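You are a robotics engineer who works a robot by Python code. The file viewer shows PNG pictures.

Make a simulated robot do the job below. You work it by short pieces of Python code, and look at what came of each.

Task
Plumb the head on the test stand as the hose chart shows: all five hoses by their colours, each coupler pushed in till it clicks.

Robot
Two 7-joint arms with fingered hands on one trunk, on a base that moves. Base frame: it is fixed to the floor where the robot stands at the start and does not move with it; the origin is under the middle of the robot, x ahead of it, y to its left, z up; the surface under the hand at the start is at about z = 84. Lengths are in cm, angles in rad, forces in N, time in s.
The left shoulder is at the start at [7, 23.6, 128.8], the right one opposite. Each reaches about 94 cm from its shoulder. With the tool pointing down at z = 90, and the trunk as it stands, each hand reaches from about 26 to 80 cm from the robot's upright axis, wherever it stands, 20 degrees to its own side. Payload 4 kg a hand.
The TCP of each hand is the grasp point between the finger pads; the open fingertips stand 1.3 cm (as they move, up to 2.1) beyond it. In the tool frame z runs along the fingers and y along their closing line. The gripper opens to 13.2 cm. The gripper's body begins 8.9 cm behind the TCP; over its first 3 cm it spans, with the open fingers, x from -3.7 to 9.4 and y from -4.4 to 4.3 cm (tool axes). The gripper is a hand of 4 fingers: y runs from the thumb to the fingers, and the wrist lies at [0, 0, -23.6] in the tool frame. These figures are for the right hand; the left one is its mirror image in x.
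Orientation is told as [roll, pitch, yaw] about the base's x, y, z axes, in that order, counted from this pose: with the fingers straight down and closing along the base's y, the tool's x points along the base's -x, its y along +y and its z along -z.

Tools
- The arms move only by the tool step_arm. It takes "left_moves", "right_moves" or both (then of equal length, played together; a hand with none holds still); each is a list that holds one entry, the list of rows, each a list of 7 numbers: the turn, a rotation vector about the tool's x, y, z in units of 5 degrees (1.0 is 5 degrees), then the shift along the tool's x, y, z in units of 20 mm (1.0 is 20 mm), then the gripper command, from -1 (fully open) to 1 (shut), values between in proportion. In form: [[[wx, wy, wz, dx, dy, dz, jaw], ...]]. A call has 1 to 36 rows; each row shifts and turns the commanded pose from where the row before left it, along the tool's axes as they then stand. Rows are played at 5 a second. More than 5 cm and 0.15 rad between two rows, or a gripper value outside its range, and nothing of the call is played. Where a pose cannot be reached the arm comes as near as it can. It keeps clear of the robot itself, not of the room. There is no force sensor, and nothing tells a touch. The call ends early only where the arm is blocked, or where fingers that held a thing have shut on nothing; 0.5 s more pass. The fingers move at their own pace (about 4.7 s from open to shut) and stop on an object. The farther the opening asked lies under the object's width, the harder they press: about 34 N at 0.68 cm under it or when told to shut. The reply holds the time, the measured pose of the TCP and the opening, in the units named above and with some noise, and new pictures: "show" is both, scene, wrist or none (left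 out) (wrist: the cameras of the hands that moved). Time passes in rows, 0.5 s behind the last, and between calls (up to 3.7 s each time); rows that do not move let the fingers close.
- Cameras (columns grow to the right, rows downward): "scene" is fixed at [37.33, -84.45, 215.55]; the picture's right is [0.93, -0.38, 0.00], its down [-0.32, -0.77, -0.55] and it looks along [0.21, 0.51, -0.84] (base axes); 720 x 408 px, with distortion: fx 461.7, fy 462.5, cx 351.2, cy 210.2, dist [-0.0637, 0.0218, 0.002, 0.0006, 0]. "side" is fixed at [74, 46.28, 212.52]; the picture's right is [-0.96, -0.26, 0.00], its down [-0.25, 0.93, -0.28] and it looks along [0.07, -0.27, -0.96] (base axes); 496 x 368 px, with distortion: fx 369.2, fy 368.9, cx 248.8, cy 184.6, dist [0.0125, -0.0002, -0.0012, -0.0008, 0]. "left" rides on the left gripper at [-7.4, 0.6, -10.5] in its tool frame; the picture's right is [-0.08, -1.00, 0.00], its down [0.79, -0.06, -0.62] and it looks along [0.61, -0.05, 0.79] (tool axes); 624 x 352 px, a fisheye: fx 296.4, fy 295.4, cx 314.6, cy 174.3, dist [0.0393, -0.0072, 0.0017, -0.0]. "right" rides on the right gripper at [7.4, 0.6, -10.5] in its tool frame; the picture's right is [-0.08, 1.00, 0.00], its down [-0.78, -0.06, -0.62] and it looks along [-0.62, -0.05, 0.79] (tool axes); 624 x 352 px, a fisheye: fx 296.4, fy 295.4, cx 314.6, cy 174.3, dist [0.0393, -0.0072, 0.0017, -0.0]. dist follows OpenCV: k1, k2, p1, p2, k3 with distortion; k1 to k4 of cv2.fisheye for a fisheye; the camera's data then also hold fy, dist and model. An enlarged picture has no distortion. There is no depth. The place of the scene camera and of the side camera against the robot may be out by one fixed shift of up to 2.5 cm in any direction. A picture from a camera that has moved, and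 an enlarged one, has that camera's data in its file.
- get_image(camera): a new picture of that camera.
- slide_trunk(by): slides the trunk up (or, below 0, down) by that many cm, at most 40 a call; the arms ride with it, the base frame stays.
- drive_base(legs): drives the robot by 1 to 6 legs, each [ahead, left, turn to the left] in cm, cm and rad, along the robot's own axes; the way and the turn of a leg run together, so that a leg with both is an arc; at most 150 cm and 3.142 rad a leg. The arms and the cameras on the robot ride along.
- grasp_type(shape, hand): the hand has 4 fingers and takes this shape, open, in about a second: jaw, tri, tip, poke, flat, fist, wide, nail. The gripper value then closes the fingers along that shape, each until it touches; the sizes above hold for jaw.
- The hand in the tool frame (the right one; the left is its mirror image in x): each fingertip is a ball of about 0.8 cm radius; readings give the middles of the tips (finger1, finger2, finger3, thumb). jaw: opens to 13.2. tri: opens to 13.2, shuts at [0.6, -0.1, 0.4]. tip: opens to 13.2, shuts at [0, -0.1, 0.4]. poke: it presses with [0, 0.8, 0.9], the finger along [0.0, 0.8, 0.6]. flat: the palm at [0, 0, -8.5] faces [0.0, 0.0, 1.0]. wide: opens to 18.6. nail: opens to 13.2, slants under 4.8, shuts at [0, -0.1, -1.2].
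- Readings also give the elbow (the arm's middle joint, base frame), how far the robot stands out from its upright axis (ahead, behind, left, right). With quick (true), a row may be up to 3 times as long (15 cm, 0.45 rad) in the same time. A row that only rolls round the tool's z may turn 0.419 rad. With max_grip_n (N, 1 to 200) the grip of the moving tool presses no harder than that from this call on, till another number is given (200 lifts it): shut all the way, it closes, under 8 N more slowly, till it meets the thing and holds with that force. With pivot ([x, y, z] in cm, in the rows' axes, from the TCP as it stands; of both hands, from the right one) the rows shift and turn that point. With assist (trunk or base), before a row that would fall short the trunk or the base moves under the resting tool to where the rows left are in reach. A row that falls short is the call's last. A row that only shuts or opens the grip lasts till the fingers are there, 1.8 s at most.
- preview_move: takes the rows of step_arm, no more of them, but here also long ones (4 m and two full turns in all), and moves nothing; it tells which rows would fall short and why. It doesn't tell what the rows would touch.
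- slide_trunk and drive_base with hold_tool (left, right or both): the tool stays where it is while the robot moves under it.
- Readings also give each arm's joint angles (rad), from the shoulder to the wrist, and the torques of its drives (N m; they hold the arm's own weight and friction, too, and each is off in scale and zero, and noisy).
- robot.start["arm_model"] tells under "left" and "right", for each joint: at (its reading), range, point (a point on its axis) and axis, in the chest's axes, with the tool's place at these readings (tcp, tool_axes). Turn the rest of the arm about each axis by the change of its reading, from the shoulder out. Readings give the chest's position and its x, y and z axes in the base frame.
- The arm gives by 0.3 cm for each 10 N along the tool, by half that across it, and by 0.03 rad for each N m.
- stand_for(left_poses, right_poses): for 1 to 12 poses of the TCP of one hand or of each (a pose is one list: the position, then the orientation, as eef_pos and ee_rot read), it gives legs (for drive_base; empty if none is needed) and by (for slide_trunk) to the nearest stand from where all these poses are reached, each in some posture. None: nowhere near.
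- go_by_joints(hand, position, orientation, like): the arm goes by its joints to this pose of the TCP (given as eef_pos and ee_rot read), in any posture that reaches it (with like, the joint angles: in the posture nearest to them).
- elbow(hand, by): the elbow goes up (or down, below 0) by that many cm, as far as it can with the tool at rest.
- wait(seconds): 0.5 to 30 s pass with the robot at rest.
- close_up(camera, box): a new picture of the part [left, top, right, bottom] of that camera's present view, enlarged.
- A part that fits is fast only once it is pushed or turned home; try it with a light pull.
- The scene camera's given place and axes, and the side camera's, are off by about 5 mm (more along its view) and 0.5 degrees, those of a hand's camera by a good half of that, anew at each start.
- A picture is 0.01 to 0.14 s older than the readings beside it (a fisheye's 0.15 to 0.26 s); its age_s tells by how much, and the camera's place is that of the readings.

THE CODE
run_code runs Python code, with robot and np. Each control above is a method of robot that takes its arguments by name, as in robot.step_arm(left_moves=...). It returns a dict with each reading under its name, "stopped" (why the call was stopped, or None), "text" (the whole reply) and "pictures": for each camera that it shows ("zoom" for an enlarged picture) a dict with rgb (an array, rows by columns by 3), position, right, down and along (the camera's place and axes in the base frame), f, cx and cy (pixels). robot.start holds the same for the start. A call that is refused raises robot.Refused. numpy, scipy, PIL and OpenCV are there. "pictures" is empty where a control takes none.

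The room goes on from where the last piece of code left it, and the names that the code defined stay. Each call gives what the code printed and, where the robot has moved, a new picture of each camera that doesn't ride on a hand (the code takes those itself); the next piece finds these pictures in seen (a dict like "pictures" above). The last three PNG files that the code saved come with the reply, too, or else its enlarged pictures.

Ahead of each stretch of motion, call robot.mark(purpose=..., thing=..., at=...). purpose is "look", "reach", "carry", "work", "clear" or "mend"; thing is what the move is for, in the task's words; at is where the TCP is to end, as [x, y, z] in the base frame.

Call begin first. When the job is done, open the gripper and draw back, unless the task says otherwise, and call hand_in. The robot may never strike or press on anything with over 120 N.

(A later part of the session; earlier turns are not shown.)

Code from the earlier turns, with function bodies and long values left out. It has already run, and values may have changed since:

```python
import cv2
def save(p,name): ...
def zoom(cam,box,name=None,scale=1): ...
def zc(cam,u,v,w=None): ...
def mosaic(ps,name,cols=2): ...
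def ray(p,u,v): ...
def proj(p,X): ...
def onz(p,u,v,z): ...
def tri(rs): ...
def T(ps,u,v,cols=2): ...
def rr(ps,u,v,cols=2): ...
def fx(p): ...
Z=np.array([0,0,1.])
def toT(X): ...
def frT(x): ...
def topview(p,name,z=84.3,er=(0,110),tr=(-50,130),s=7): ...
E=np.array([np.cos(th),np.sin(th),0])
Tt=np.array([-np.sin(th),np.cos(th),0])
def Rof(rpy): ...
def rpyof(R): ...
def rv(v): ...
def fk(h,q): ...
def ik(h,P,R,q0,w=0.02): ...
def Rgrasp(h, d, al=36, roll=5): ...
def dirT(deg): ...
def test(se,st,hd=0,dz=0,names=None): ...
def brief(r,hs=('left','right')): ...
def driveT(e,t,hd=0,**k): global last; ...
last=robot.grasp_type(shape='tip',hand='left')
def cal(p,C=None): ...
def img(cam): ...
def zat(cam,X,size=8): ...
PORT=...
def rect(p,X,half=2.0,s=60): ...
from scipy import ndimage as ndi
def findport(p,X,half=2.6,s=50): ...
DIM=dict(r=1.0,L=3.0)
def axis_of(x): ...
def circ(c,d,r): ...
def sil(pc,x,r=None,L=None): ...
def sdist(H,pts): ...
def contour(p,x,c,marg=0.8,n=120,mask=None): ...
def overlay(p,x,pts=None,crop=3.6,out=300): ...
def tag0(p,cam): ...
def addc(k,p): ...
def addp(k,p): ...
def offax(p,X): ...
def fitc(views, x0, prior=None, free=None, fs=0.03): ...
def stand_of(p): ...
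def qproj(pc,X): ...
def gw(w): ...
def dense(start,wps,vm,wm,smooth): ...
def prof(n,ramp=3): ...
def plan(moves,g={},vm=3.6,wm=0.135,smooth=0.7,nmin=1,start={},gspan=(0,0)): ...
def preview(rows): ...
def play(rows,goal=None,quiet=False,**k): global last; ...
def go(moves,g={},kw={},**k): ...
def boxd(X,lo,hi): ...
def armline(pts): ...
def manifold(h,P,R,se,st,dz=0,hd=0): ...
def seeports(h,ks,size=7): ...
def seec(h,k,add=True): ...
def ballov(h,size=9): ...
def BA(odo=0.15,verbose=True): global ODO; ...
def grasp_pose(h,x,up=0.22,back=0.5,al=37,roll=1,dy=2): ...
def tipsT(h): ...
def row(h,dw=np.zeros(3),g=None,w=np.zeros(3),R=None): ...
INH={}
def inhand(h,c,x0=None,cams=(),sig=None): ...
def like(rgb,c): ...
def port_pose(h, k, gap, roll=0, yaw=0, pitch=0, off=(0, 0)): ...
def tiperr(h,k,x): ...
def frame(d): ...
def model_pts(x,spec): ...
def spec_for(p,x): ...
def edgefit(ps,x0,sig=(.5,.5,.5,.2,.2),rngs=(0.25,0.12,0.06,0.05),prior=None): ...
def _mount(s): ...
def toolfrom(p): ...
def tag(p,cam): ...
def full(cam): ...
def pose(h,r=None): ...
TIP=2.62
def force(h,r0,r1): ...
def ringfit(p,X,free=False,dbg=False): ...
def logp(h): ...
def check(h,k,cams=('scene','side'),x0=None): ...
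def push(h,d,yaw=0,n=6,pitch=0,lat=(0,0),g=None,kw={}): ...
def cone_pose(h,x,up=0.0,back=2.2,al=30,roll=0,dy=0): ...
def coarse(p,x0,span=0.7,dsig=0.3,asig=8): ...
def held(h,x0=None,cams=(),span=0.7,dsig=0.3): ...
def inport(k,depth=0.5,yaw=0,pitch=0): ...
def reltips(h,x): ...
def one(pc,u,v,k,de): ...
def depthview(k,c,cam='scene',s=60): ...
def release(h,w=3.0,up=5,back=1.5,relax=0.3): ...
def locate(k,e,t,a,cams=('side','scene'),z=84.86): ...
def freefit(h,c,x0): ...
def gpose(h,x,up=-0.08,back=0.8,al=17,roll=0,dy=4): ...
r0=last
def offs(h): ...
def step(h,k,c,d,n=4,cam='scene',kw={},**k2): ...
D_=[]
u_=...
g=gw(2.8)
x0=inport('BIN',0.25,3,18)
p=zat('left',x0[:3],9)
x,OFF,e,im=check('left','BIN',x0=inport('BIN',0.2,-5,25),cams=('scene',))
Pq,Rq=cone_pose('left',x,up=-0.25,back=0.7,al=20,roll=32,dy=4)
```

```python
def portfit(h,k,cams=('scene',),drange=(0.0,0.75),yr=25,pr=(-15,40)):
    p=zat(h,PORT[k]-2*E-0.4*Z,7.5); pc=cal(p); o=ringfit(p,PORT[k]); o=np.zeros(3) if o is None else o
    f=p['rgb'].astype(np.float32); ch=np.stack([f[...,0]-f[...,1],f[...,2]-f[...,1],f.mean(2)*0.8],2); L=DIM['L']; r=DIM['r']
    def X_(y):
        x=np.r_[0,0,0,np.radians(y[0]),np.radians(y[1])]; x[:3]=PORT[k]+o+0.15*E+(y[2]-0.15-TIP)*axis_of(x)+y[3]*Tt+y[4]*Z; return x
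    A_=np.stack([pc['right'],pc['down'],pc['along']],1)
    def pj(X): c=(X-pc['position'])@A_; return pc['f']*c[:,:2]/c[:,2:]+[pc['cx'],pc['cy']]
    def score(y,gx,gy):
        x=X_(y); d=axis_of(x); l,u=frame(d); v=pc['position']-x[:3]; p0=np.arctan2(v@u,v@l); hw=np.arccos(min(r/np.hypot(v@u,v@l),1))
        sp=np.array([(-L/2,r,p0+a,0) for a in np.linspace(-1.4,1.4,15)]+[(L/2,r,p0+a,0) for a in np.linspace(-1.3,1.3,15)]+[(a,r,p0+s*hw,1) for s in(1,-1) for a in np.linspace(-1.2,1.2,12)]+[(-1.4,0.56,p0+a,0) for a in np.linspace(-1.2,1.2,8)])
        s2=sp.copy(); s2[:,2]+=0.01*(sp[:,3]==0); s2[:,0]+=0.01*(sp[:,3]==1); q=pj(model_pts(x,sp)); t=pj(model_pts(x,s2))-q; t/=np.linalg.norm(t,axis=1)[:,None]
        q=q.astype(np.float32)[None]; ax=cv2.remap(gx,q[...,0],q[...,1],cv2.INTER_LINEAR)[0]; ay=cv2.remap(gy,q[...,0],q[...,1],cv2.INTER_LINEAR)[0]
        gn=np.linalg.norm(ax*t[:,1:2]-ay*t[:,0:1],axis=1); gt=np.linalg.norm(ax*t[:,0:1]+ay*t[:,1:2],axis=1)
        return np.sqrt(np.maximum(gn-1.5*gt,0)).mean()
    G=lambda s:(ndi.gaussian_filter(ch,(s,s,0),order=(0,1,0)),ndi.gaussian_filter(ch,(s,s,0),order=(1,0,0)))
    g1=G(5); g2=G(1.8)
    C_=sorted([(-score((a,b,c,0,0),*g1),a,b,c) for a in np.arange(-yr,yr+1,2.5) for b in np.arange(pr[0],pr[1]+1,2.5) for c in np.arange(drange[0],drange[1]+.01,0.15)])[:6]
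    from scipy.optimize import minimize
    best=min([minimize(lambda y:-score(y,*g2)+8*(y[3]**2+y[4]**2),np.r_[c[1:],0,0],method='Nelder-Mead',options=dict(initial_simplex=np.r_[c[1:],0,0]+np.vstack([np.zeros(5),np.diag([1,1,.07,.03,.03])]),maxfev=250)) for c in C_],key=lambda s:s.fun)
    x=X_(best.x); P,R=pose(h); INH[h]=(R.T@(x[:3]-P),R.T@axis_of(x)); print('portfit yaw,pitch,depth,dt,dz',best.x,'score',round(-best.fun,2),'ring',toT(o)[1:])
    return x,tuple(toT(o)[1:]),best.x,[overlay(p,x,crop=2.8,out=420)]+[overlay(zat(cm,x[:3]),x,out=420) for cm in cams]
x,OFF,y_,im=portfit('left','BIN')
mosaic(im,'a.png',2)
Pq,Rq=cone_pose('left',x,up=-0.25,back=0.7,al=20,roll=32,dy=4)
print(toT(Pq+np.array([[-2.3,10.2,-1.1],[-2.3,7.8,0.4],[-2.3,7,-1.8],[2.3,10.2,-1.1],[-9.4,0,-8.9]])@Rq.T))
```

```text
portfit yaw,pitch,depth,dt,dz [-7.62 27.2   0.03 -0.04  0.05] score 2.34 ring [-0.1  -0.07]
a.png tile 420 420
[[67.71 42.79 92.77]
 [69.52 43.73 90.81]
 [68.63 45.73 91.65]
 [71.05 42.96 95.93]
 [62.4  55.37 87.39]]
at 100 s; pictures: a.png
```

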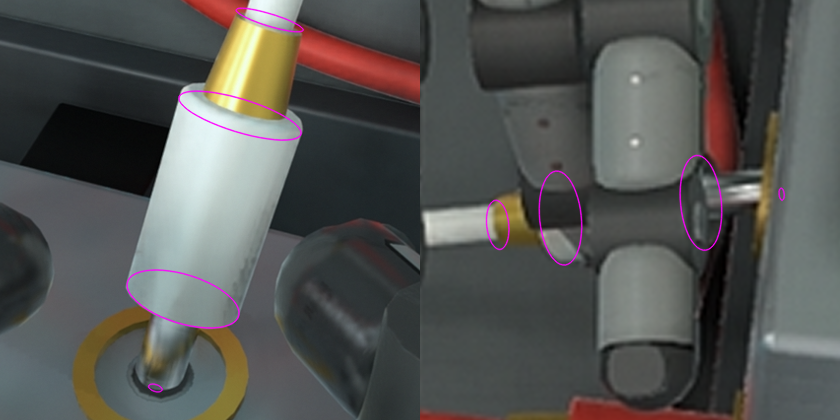

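```python
Pq,Rq=cone_pose('left',x,up=-0.22,back=0.7,al=18,roll=35,dy=4)
rows=plan({'left':[(Pq,Rq)]},{'left':gw(3.3)},vm=1.0,wm=0.1); r=preview(rows)
if 'every row is in reach' in r['text']:
    play(rows,{'left':(Pq,Rq)})
    x,OFF,y_,im=portfit('left','BIN'); offs('left'); print(INH['left']); 
    x2,im2=held('left',x,span=0.3,dsig=0.1); offs('left')
    mosaic(im+im2,'a.png',3); mosaic([ballov('left',7),img('left')],'b.png')
```

```text
9 rows: every row is in reach
left fingertips at the last pose, as now bent (base frame): [[80.3, 2.3, 93.2], [87.9, 3.5, 89.8], [83.3, 0.6, 96.3], [91.3, 5.5, 87.6]]
t 102.0 stopped None base [  4.58  37.44 128.68] 0.0
  left T [74.25 50.32 88.94] w 3.23 q [ 1.13  0.81 -1.59  1.45 -0.27  0.13  0.26] elb [ 35.1   84.09 117.55] 
    tau [19.05  2.99  9.48  2.    1.8   0.35  0.4 ] tips [-0.01, 2.49, 0.45] [0.07, -2.61, 0.36]
  err left [ 0.03  0.3  -0.  ] [-0.22 -0.11 -0.09]
portfit yaw,pitch,depth,dt,dz [-22.26   0.63   0.79  -0.01  -0.01] score 2.34 ring [ 0.17 -0.04]
pinch along -0.94 above -1.87
(array([ 2.04,  0.09, -0.2 ]), array([ 0.69, -0.1 ,  0.72]))
held [76.09 50.4  90.48] [-22.37   0.77] in tool [2.41 0.04 0.18] [ 0.69 -0.1   0.72] cost 40.5
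pinch along -1.47 above -1.87
a.png tile 420 420
b.png tile 624 624
at 102 s; pictures: scene, side, a.png, b.png
```

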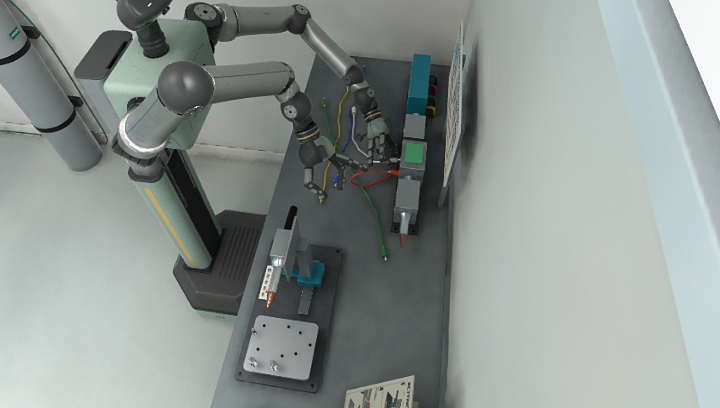

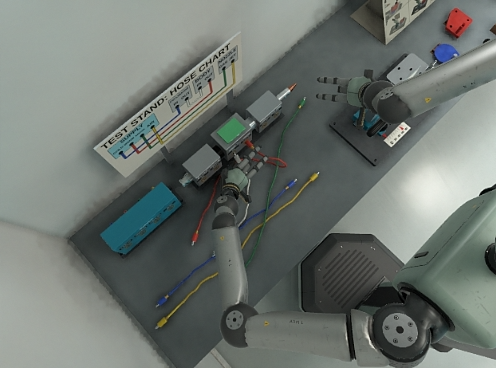

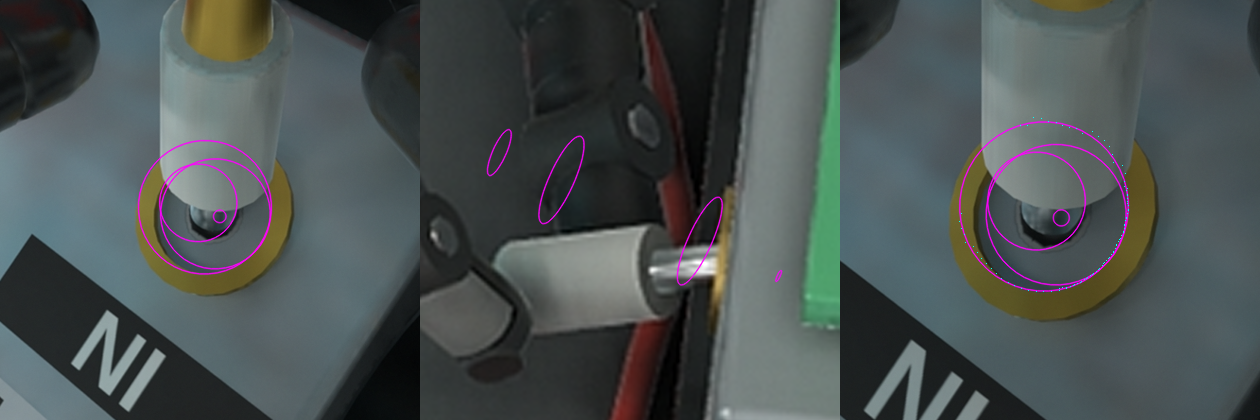

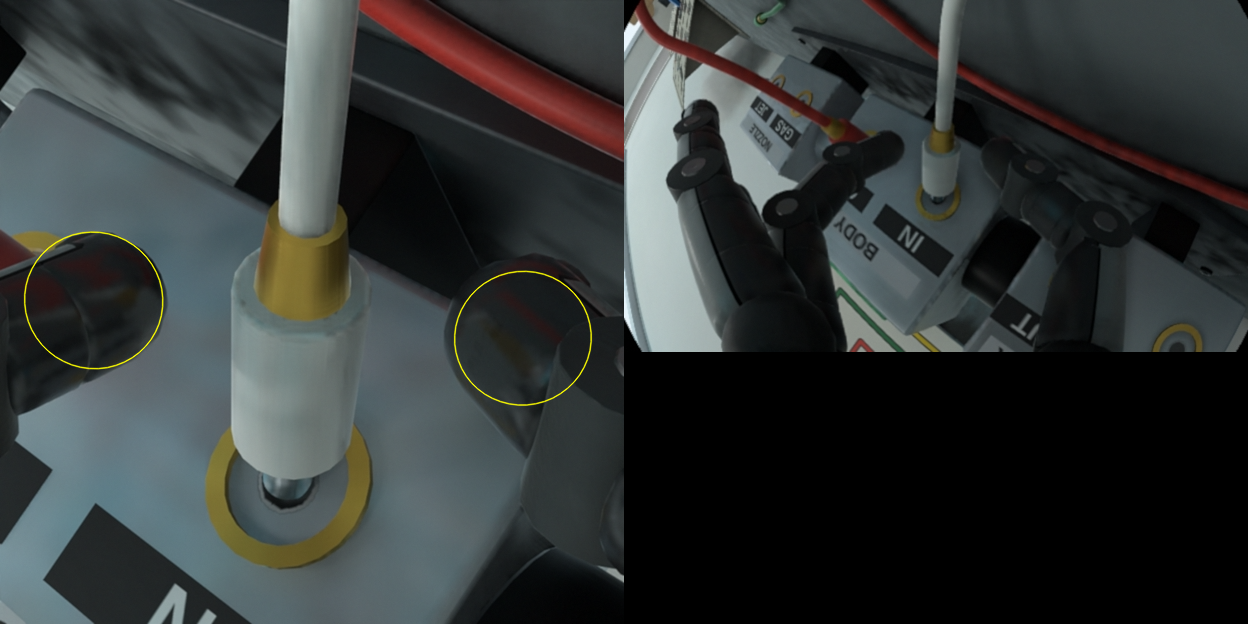

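```python
x,OFF,y_,im=portfit('left','BIN',drange=(0,0.3),yr=15,pr=(20,35)); offs('left'); print(INH['left'])
x2,im2=held('left',x,span=0.25,dsig=0.1); offs('left')
mosaic(im+im2,'a.png',3)
```

```text
portfit yaw,pitch,depth,dt,dz [-6.71 29.76  0.02 -0.02  0.08] score 1.78 ring [ 0.17 -0.04]
pinch along -0.77 above -0.05
(array([0.8 , 0.04, 0.53]), array([ 0.97, -0.04,  0.23]))
held [75.08 50.1  89.21] [-5.28 31.88] in tool [0.81 0.03 0.57] [ 0.98 -0.03  0.19] cost 21.0
pinch along -0.79 above 0.01
a.png tile 420 420
at 102 s; pictures: a.png
```

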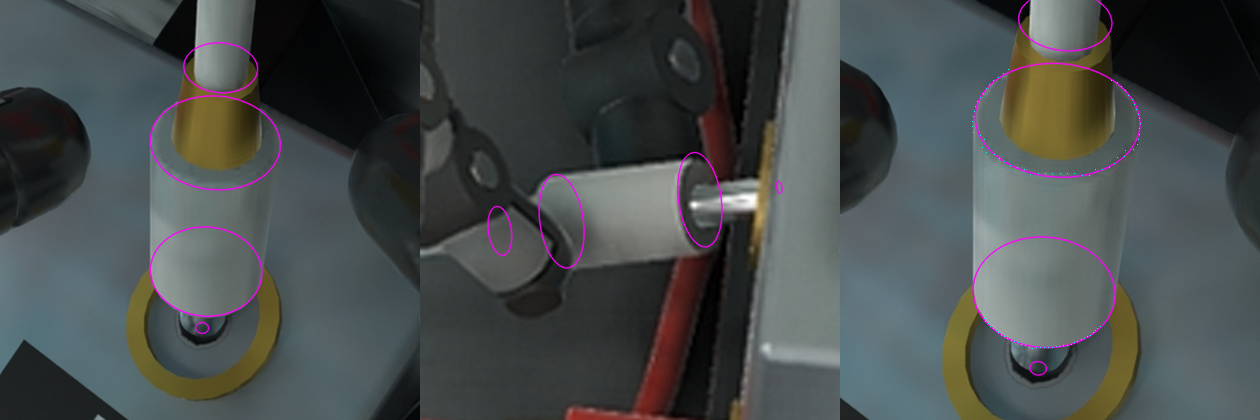

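```python
def upvec(h):
    ct,dt=INH[h]; u=np.cross(dt,[0,1,0]); u*=-np.sign(u[2])/np.linalg.norm(u); return pose(h)[1]@u
play({'left':[row('left',-0.17*upvec('left'),g=gw(2.2)),row('left',g=gw(2.0)),row('left',g=gw(0.9)),row('left',g=gw(0.9))]},max_grip_n=200)
x,im=held('left',x,span=0.5,dsig=0.15); offs('left'); print(last['left_fingertips'])
mosaic(im+[ballov('left',7)],'a.png',2)
```

```text
t 103.6 stopped None base [  4.58  37.44 128.68] 0.0
  left T [74.3  50.19 88.87] w 1.78 q [ 1.13  0.81 -1.59  1.44 -0.27  0.13  0.26] elb [ 35.29  84.05 117.43] 
    tau [19.7   2.92  9.25  2.29  1.74  0.27  0.42] tips [0.03, 1.15, 0.14] [-0.02, -1.39, 0.06]
held [75.07 50.32 89.31] [-11.64  28.92] in tool [ 0.94 -0.09  0.06] [0.96 0.02 0.29] cost 22.3
pinch along -0.89 above -0.31
[[-2.38, 8.93, -0.05], [0.03, 1.15, 0.14], [2.26, 8.97, -0.2], [-0.02, -1.39, 0.06]]
a.png tile 624 624
at 104 s; pictures: scene, side, a.png
```

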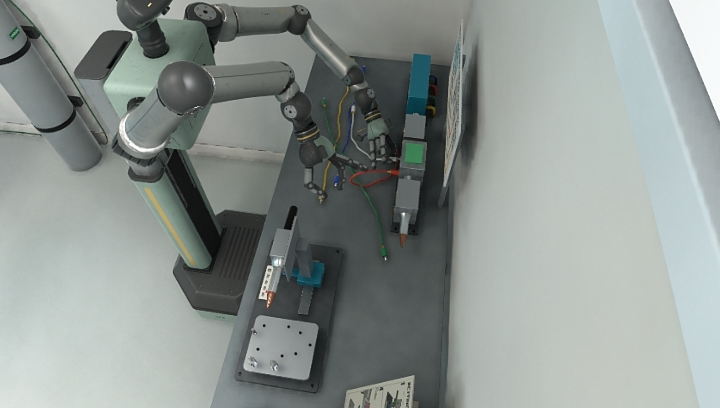

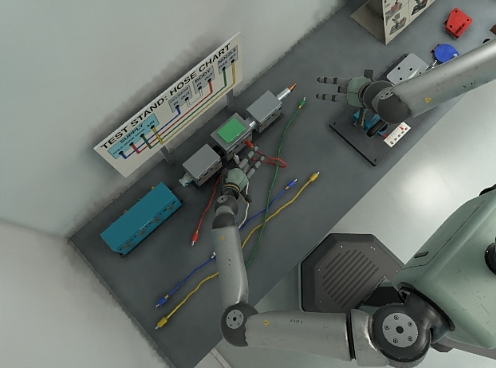

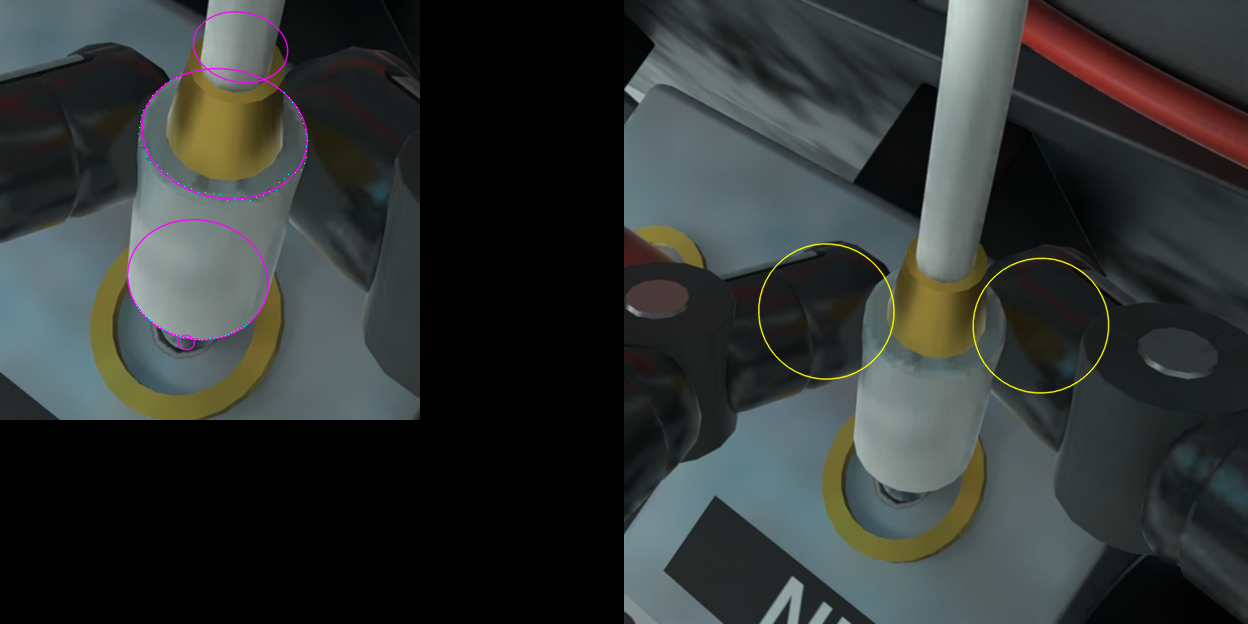

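```python
robot.mark(purpose='work',thing='white hose coupler into BODY IN',at=port_pose('left','BIN',-1.25,roll=20,yaw=3)[0].tolist())
go({'left':[port_pose('left','BIN',0.15,roll=28,yaw=7,pitch=15,off=OFF),port_pose('left','BIN',0.15,roll=20,yaw=2.5,pitch=1,off=(0.05,-0.05))]},vm=1.0,wm=0.1); r0=last
x,OFF,e,im=check('left','BIN',cams=('scene',)); offs('left'); print(last['left_fingertips'])
mosaic(im+[depthview('BIN','w')],'a.png',3)
```

```text
t 105.9 stopped None base [  4.58  37.44 128.6 ] 0.0
  left T [73.66 49.61 90.41] w 1.75 q [ 1.4   0.56 -1.59  1.32 -0.97 -0.06  0.73] elb [ 42.15  77.59 123.35] 
    tau [23.2   0.    8.75  1.06  0.95  0.    0.45] tips [0.03, 1.15, 0.14] [-0.02, -1.39, 0.06]
  err left [ 0.04 -0.07  0.26] [ 0.24 -0.24  0.07]
held [74.35 49.79 90.87] [-2.87 -0.98] in tool [ 0.81 -0.04 -0.15] [0.95 0.01 0.32] cost 11.3
ring off [-0.02  0.09] TIP-PORT [-0.31 -0.01  0.19] idle front -0.8
  cam-tcp [73.62 49.64 90.52] reading-cam [ 0.03 -0.03 -0.11]
pinch along -0.68 above -0.5
[[-2.25, 7.9, 0.43], [0.03, 1.15, 0.14], [2.25, 7.79, 0.41], [-0.02, -1.39, 0.06]]
scene sleeve front -2.52 rear -1.92
a.png tile 420 420
at 106 s; pictures: scene, side, a.png
```

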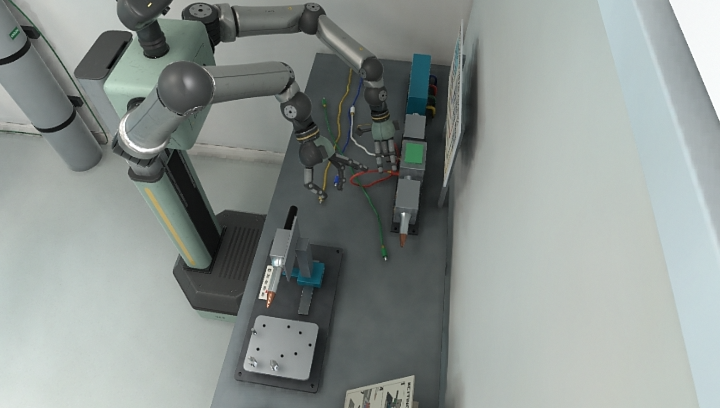

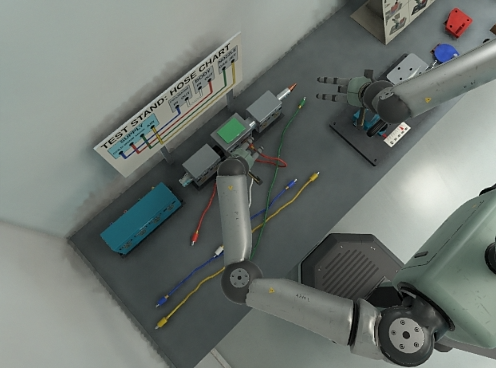

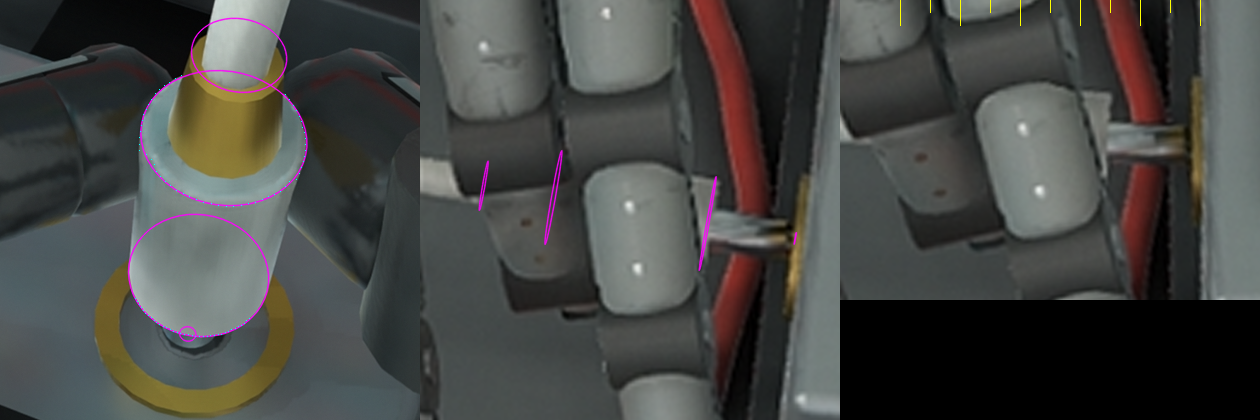

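```python
play({'left':[row('left',-0.12*Z+0.05*E),row('left',-0.1*Z+0.1*E)]+[row('left',0.2*E)]*4+[row('left',0.1*E)]})
print('F',force('left',r0,last)); x,OFF,e,im=check('left','BIN',cams=('scene',)); offs('left')
mosaic(im+[depthview('BIN','w')],'a.png',3)
```

```text
t 107.8 stopped None base [  4.58  37.44 128.6 ] 0.0
  left T [74.69 49.41 90.09] w 0.74 q [ 1.4   0.54 -1.59  1.26 -0.96 -0.04  0.7 ] elb [ 42.61  76.36 122.8 ] 
    tau [23.85 -0.03  8.79  0.61  0.94  0.12  0.37] tips [-0.01, 0.49, 0.33] [0.01, -1.17, 0.15]
F [-0.32  0.3   0.94]
held [74.26 50.31 91.34] [-6.43 14.34] in tool [ 0.08 -0.22 -1.52] [0.98 0.16 0.1 ] cost 51.9
ring off [-0.06 -0.1 ] TIP-PORT [-0.5   0.39  1.54] idle front -0.12
  cam-tcp [74.62 49.59 90.03] reading-cam [ 0.08 -0.19  0.06]
pinch along 0.07 above -1.76
scene sleeve front -1.77 rear -1.92
a.png tile 420 420
at 108 s; pictures: scene, side, a.png
```

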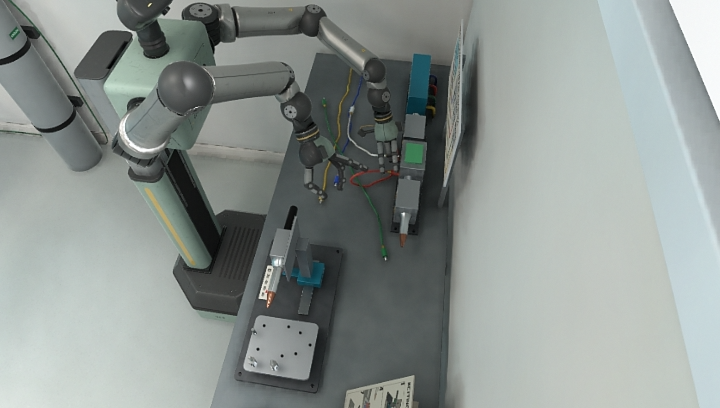

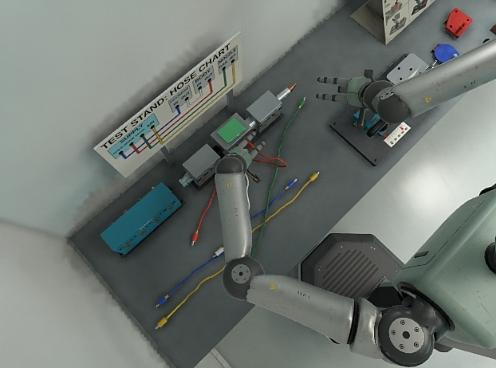

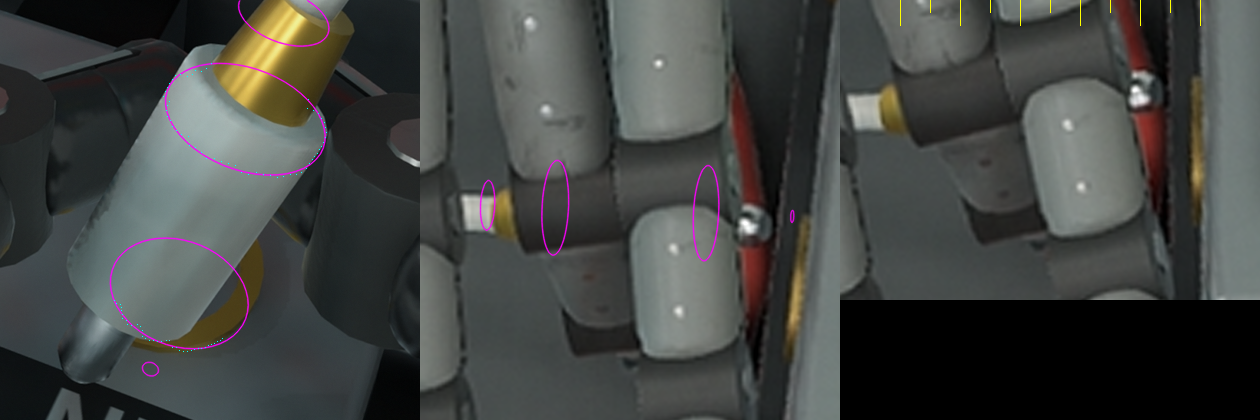

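```python
def freescan(h,x0,cams=('scene',),span=0.6,aspan=20):
    p=zat(h,x0[:3],7.5); pc=cal(p)
    f=p['rgb'].astype(np.float32); ch=np.stack([f[...,0]-f[...,1],f[...,2]-f[...,1],f.mean(2)*0.8],2); L=DIM['L']; r=DIM['r']
    A_=np.stack([pc['right'],pc['down'],pc['along']],1)
    def pj(X): c=(X-pc['position'])@A_; return pc['f']*c[:,:2]/c[:,2:]+[pc['cx'],pc['cy']]
    def score(x,gx,gy):
        d=axis_of(x); l,u=frame(d); v=pc['position']-x[:3]; p0=np.arctan2(v@u,v@l); hw=np.arccos(min(r/np.hypot(v@u,v@l),1))
        sp=np.array([(-L/2,r,p0+a,0) for a in np.linspace(-2.2,2.2,21)]+[(L/2,r,p0+a,0) for a in np.linspace(-1.3,1.3,15)]+[(a,r,p0+s*hw,1) for s in(1,-1) for a in np.linspace(-1.2,1.2,12)]+[(-1.4,0.56,p0+a,0) for a in np.linspace(-1.2,1.2,12)])
        s2=sp.copy(); s2[:,2]+=0.01*(sp[:,3]==0); s2[:,0]+=0.01*(sp[:,3]==1); q=pj(model_pts(x,sp)); t=pj(model_pts(x,s2))-q; t/=np.linalg.norm(t,axis=1)[:,None]
        q=q.astype(np.float32)[None]; ax=cv2.remap(gx,q[...,0],q[...,1],cv2.INTER_LINEAR)[0]; ay=cv2.remap(gy,q[...,0],q[...,1],cv2.INTER_LINEAR)[0]
        gn=np.linalg.norm(ax*t[:,1:2]-ay*t[:,0:1],axis=1); gt=np.linalg.norm(ax*t[:,0:1]+ay*t[:,1:2],axis=1)
        return -np.sqrt(np.maximum(gn-1.5*gt,0)).mean()
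    G=lambda s:(ndi.gaussian_filter(ch,(s,s,0),order=(0,1,0)),ndi.gaussian_filter(ch,(s,s,0),order=(1,0,0)))
    from scipy.optimize import differential_evolution,minimize
    w=np.array([span]*3+[np.radians(aspan)]*2)
    s=differential_evolution(score,list(zip(x0-w,x0+w)),args=G(6),popsize=14,maxiter=50,seed=0,polish=False,tol=0.003)
    s=minimize(score,s.x,args=G(1.8),method='Nelder-Mead',options=dict(initial_simplex=s.x+np.vstack([np.zeros(5),np.diag([.05,.05,.05,.02,.02])]),maxfev=500))
    x=s.x; P,R=pose(h); INH[h]=(R.T@(x[:3]-P),R.T@axis_of(x)); print('scan',toT(x[:3]),np.degrees(x[3:]),'score',round(-s.fun,2),'in tool',*INH[h])
    return x,[overlay(p,x,crop=2.8,out=420)]+[overlay(zat(cm,x[:3]),x,out=420) for cm in cams]
x,im=freescan('left',np.r_[frT([74.2,50.2,91.5]),np.radians(-12),np.radians(25)]); print(toT(x[:3]+TIP*axis_of(x)-PORT['BIN']))
mosaic(im+[img('left')],'a.png',3); save(zat('scene',frT([65,62,88]),50),'b.png')
topview(cal(zat('side',frT([63,60,85]),120)),'c.png',z=84.6,er=(35,90),tr=(5,115),s=11)
```

```text
scan [74.03 50.11 91.39] [-19.08  27.83] score 2.76 in tool [-0.14 -0.   -1.56] [ 0.91  0.41 -0.08]
[-1.06 -0.34  2.07]
a.png tile 624 420
at 108 s; pictures: a.png, b.png, c.png
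```

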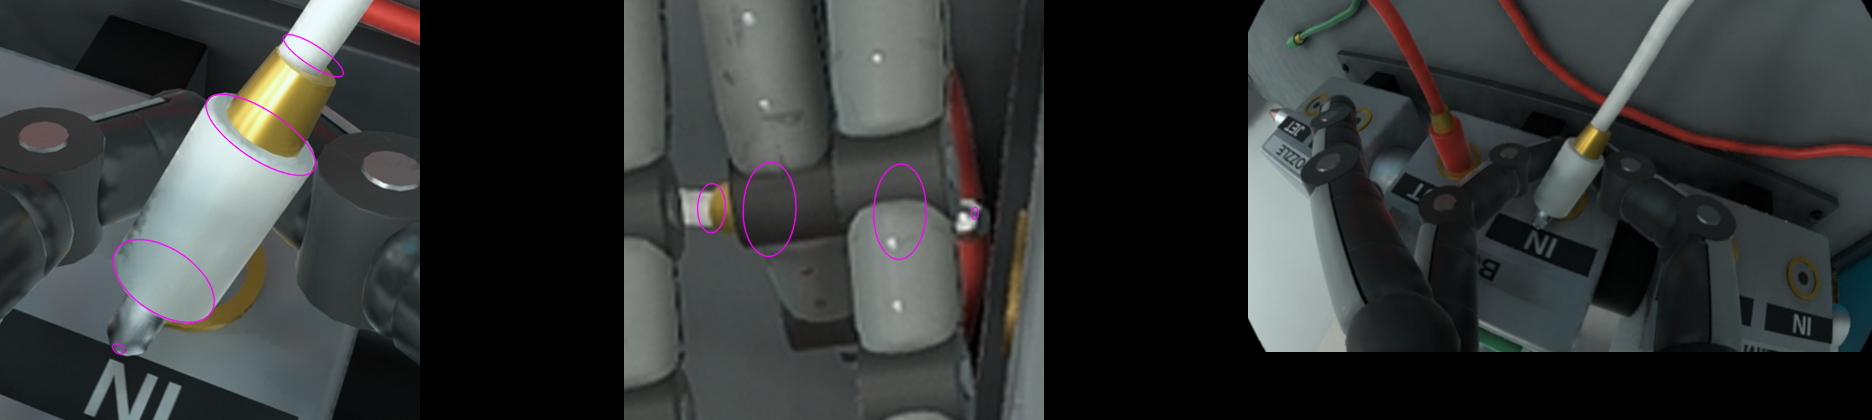

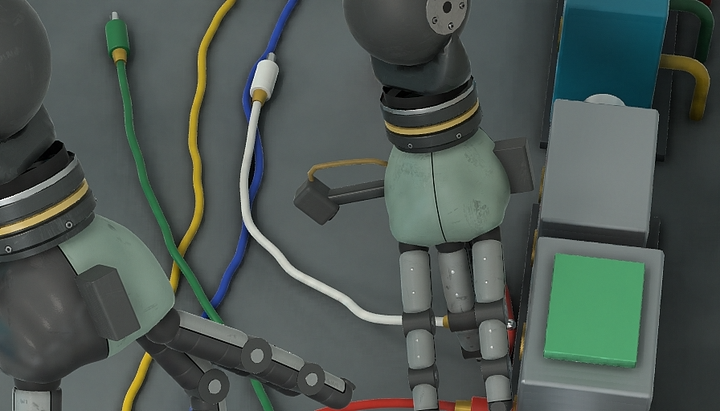

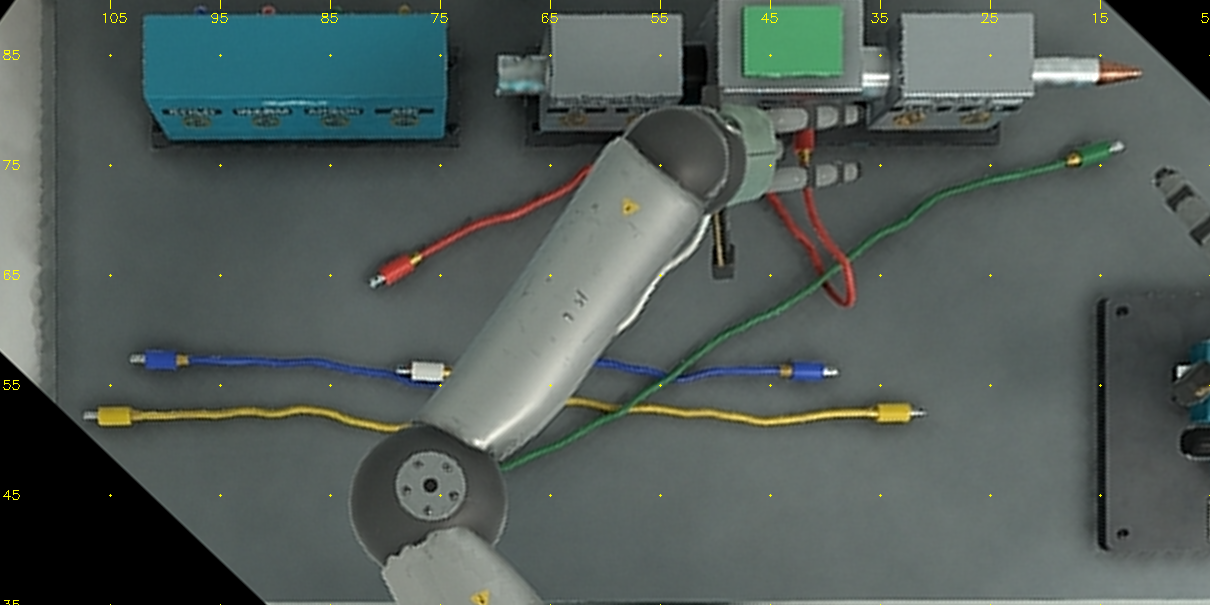

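```python
robot.mark(purpose='mend',thing='white hose coupler',at=(pose('left')[0]+frT([1.2,0.4,-1.8])).tolist())
P,R=pose('left'); Q=rv(Z*np.radians(-14))@rv(-Tt*np.radians(6))@rv(-E*np.radians(10))
Pn=P+frT([0.45,0.25,-1.65]); print(toT(Pn+np.array(last['left_fingertips'])@(Q@R).T))
go({'left':[(Pn,Q@R)]},vm=0.4,wm=0.05,kw=dict(max_grip_n=10))
x,im=freescan('left',np.r_[x[:3]+frT([0.45,0.4,-1.65]),np.radians(-19),np.radians(22)]); o=ringfit(zat('left',PORT['BIN'],6),PORT['BIN'],dbg=True); print(toT(x[:3]+TIP*axis_of(x)-PORT['BIN']))
mosaic(im+[zat('left',PORT['BIN']-E,7)],'a.png',3)
```

```text
[[70.06 42.56 92.79]
 [75.   49.26 88.35]
 [74.32 42.19 94.32]
 [75.45 50.72 87.69]]
t 110.2 stopped None base [  4.58  37.44 128.6 ] 0.0
  left T [75.2  49.96 88.69] w 0.86 q [ 1.32  0.59 -1.59  1.16 -0.78  0.24  0.36] elb [ 41.09  78.12 120.83] 
    tau [22.58  0.42  8.56  0.75  1.3   0.37  0.38] tips [0.0, 1.1, 0.48] [0.02, -1.28, 0.33]
  err left [0.01 0.08 0.2 ] [ 0.07 -0.3   0.32]
scan [74.69 50.38 89.24] [-20.84  23.31] score 2.73 in tool [-0.15  0.07 -0.87] [0.97 0.22 0.09]
ring [-0.044, -0.008, 0.946, 1.233] 88
[-0.34 -0.17 -0.26]
a.png tile 624 624
at 110 s; pictures: scene, side, a.png
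```

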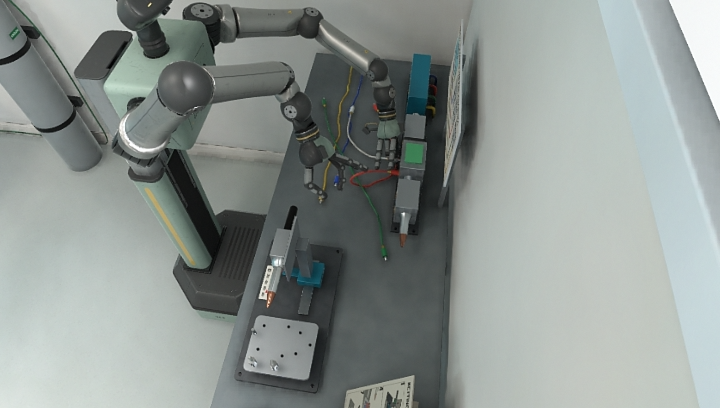

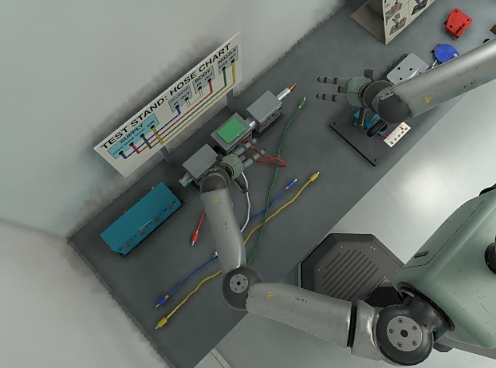

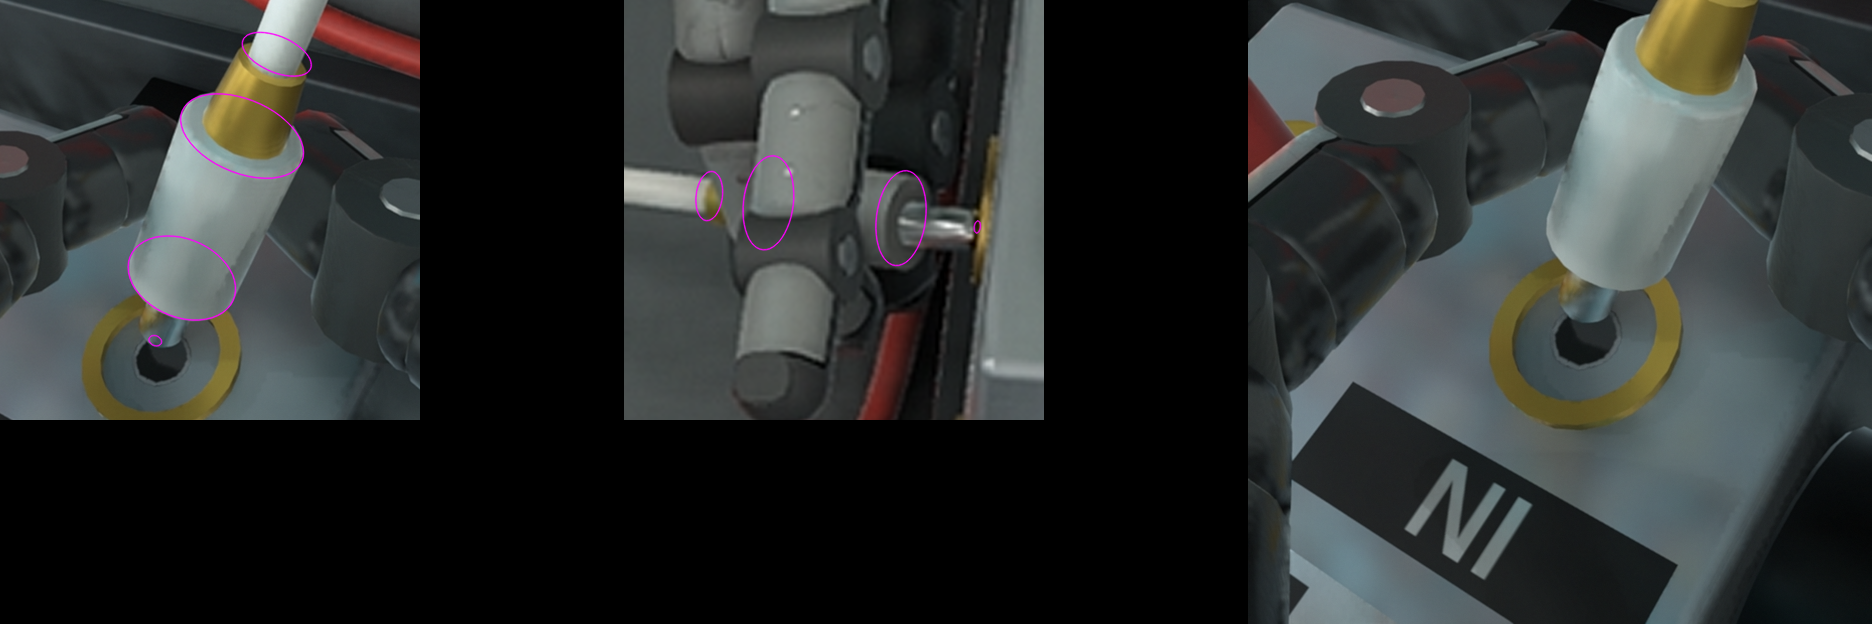

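```python
d=axis_of(x); play({'left':[row('left',frT([0.05,0.15,0.05])),row('left',frT([0.05,0.1,0.05]))]+[row('left',0.2*d)]*3+[row('left',0.1*E)]})
x,im=freescan('left',np.r_[x[:3]+frT([0.5,0.1,0.3]),x[3:]],span=0.5,aspan=12); o=ringfit(zat('left',PORT['BIN'],6),PORT['BIN'],dbg=True); print(toT(x[:3]+TIP*axis_of(x)-PORT['BIN']))
mosaic(im+[zat('left',PORT['BIN']-E,7)],'a.png',3)
```

```text
t 111.7 stopped None base [  4.58  37.44 128.6 ] 0.0
  left T [75.86 49.82 88.88] w 1.03 q [ 1.33  0.57 -1.59  1.12 -0.79  0.26  0.35] elb [ 41.57  77.42 120.83] 
    tau [23.04  0.5   8.67  0.8   1.32  0.19  0.46] tips [0.0, 1.21, 0.51] [0.02, -1.39, 0.28]
scan [74.73 50.6  88.87] [-17.35  22.44] score 2.86 in tool [-1.07 -0.12 -0.79] [0.98 0.16 0.08]
ring [-0.021, -0.164, 0.946, 1.233] 78
[-0.23  0.19 -0.67]
a.png tile 624 624
at 112 s; pictures: scene, side, a.png
```

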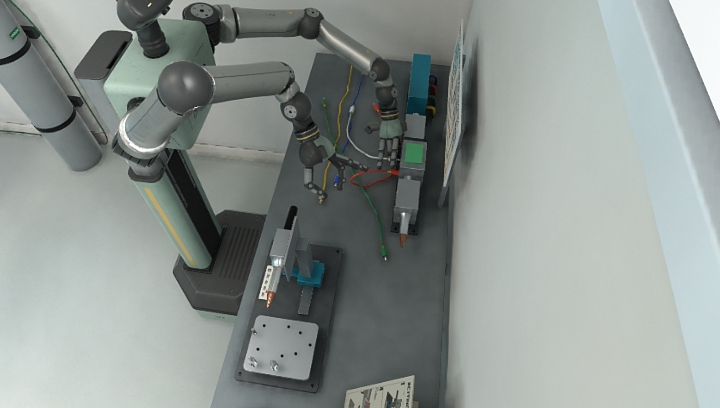

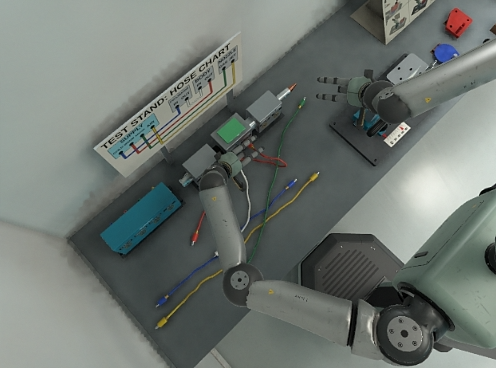

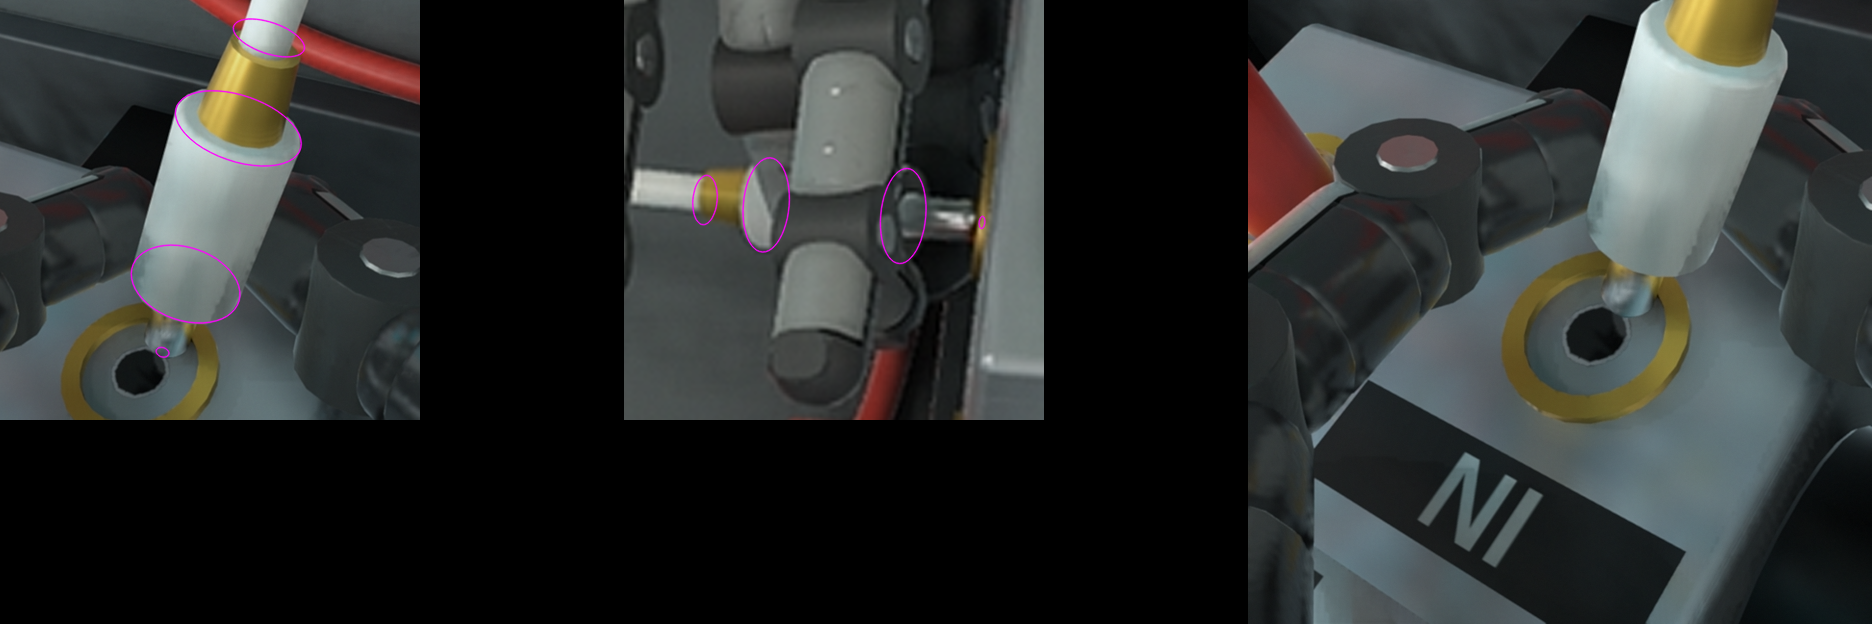

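```python
d=axis_of(x); P,R=pose('left'); Pn=P-3.1*d-0.25*Z
go({'left':[(Pn,rv(Z*np.radians(-6))@R)]},{'left':1},vm=0.8,kw=dict(max_grip_n=25))
x,im=freescan('left',np.r_[x[:3]+frT([-0.5,0.1,0.0]),x[3:]],span=0.9,aspan=15); o=ringfit(zat('left',PORT['BIN'],6),PORT['BIN'],dbg=True); print(toT(x[:3]+TIP*axis_of(x)-PORT['BIN']))
mosaic(im+[zat('left',PORT['BIN']-3*E,10)],'a.png',3)
```

```text
t 113.6 stopped None base [  4.58  37.44 128.8 ] 0.0
  left T [73.06 50.69 87.36] w 0.0 q [ 1.32  0.61 -1.65  1.16 -0.78  0.33  0.27] elb [ 40.63  78.91 121.39] 
    tau [22.42  1.32  8.74  0.98  1.18  0.29  0.46] tips [0.0, 0.34, 0.31] [0.06, -0.7, 0.24]
  err left [-0.16 -0.02 -0.01] [-0.15  0.25 -0.16]
scan [72.45 51.54 88.49] [-5.29 18.92] score 2.76 in tool [-0.19  0.22 -1.51] [ 0.99 -0.12 -0.03]
ring [-0.104, -0.164, 0.946, 1.233] 113
[-2.36  1.62 -1.21]
a.png tile 624 624
at 114 s; pictures: scene, side, a.png
```

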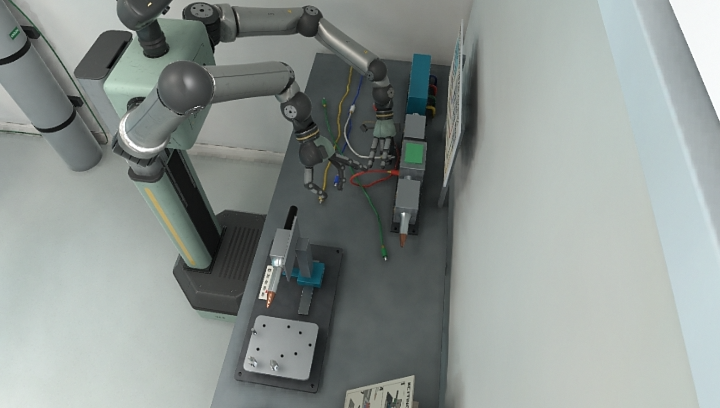

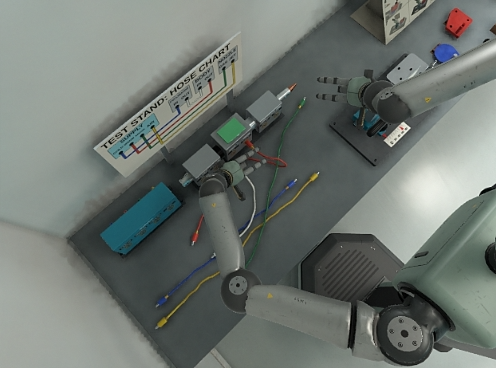

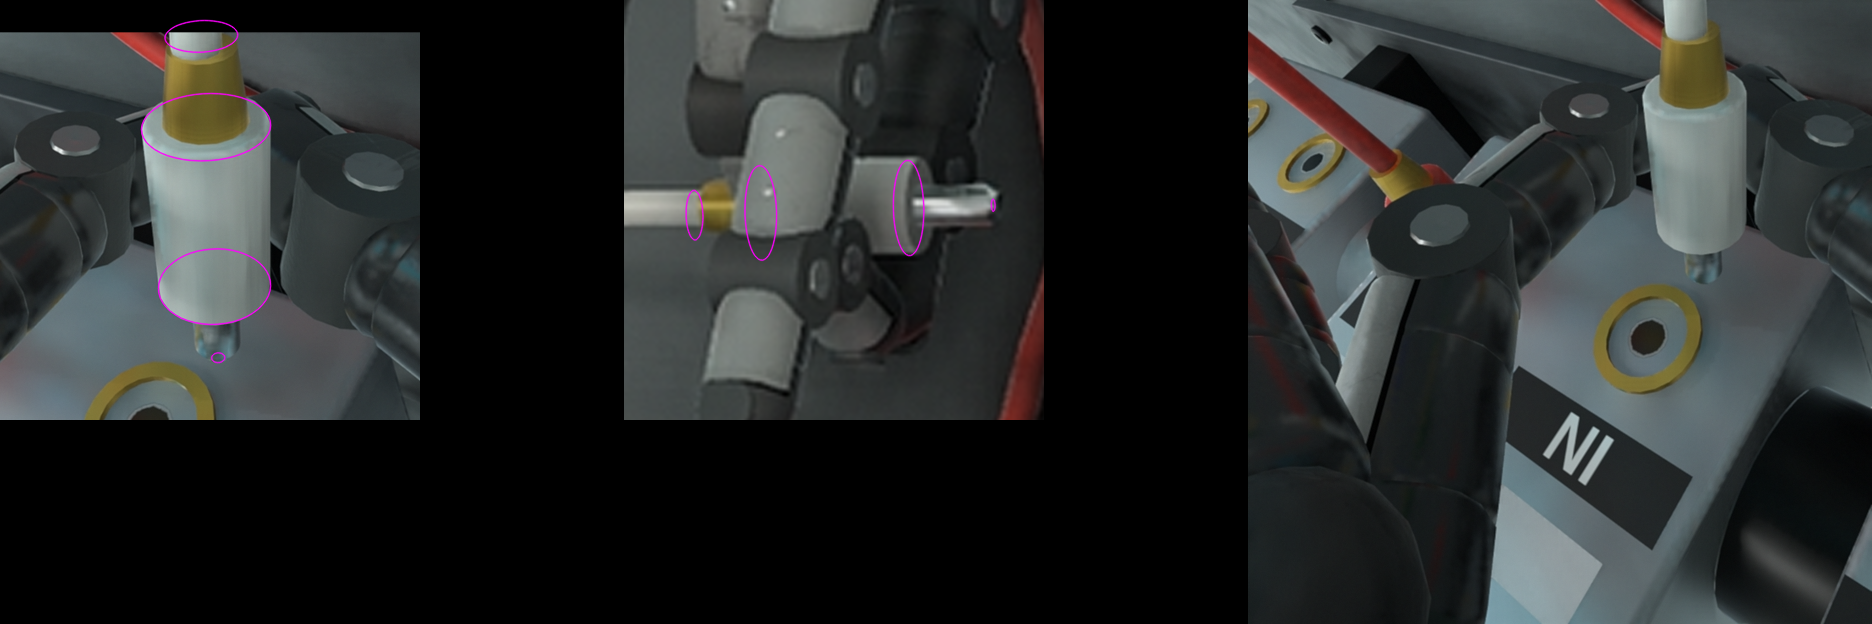

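```python
Rn=Rgrasp('left',dirT(3),12,1); Pn=frT([69.3,55.5,85.9])
robot.mark(purpose='mend',thing='white hose coupler',at=Pn.tolist())
go({'left':[(Pn+frT([0.5,-1,0.9]),Rgrasp('left',dirT(-3),14,8)),(Pn,Rn)]},vm=1.2,wm=0.1)
mosaic([img('left'),zat('scene',frT([65,60,86]),40)],'a.png')
```

```text
t 116.1 stopped None base [  4.58  37.44 128.8 ] 0.0
  left T [69.4  55.5  86.07] w 0.0 q [ 1.43  0.5  -1.71  1.33 -1.18 -0.23  0.86] elb [ 43.    75.29 123.76] 
    tau [22.97 -0.07  8.15  0.14  0.48 -0.09  0.35] tips [0.0, 0.34, 0.31] [-0.03, -0.6, 0.29]
  err left [0.1  0.02 0.15] [ 0.06 -0.29 -0.22]
a.png tile 720 411
at 116 s; pictures: scene, side, a.png
```

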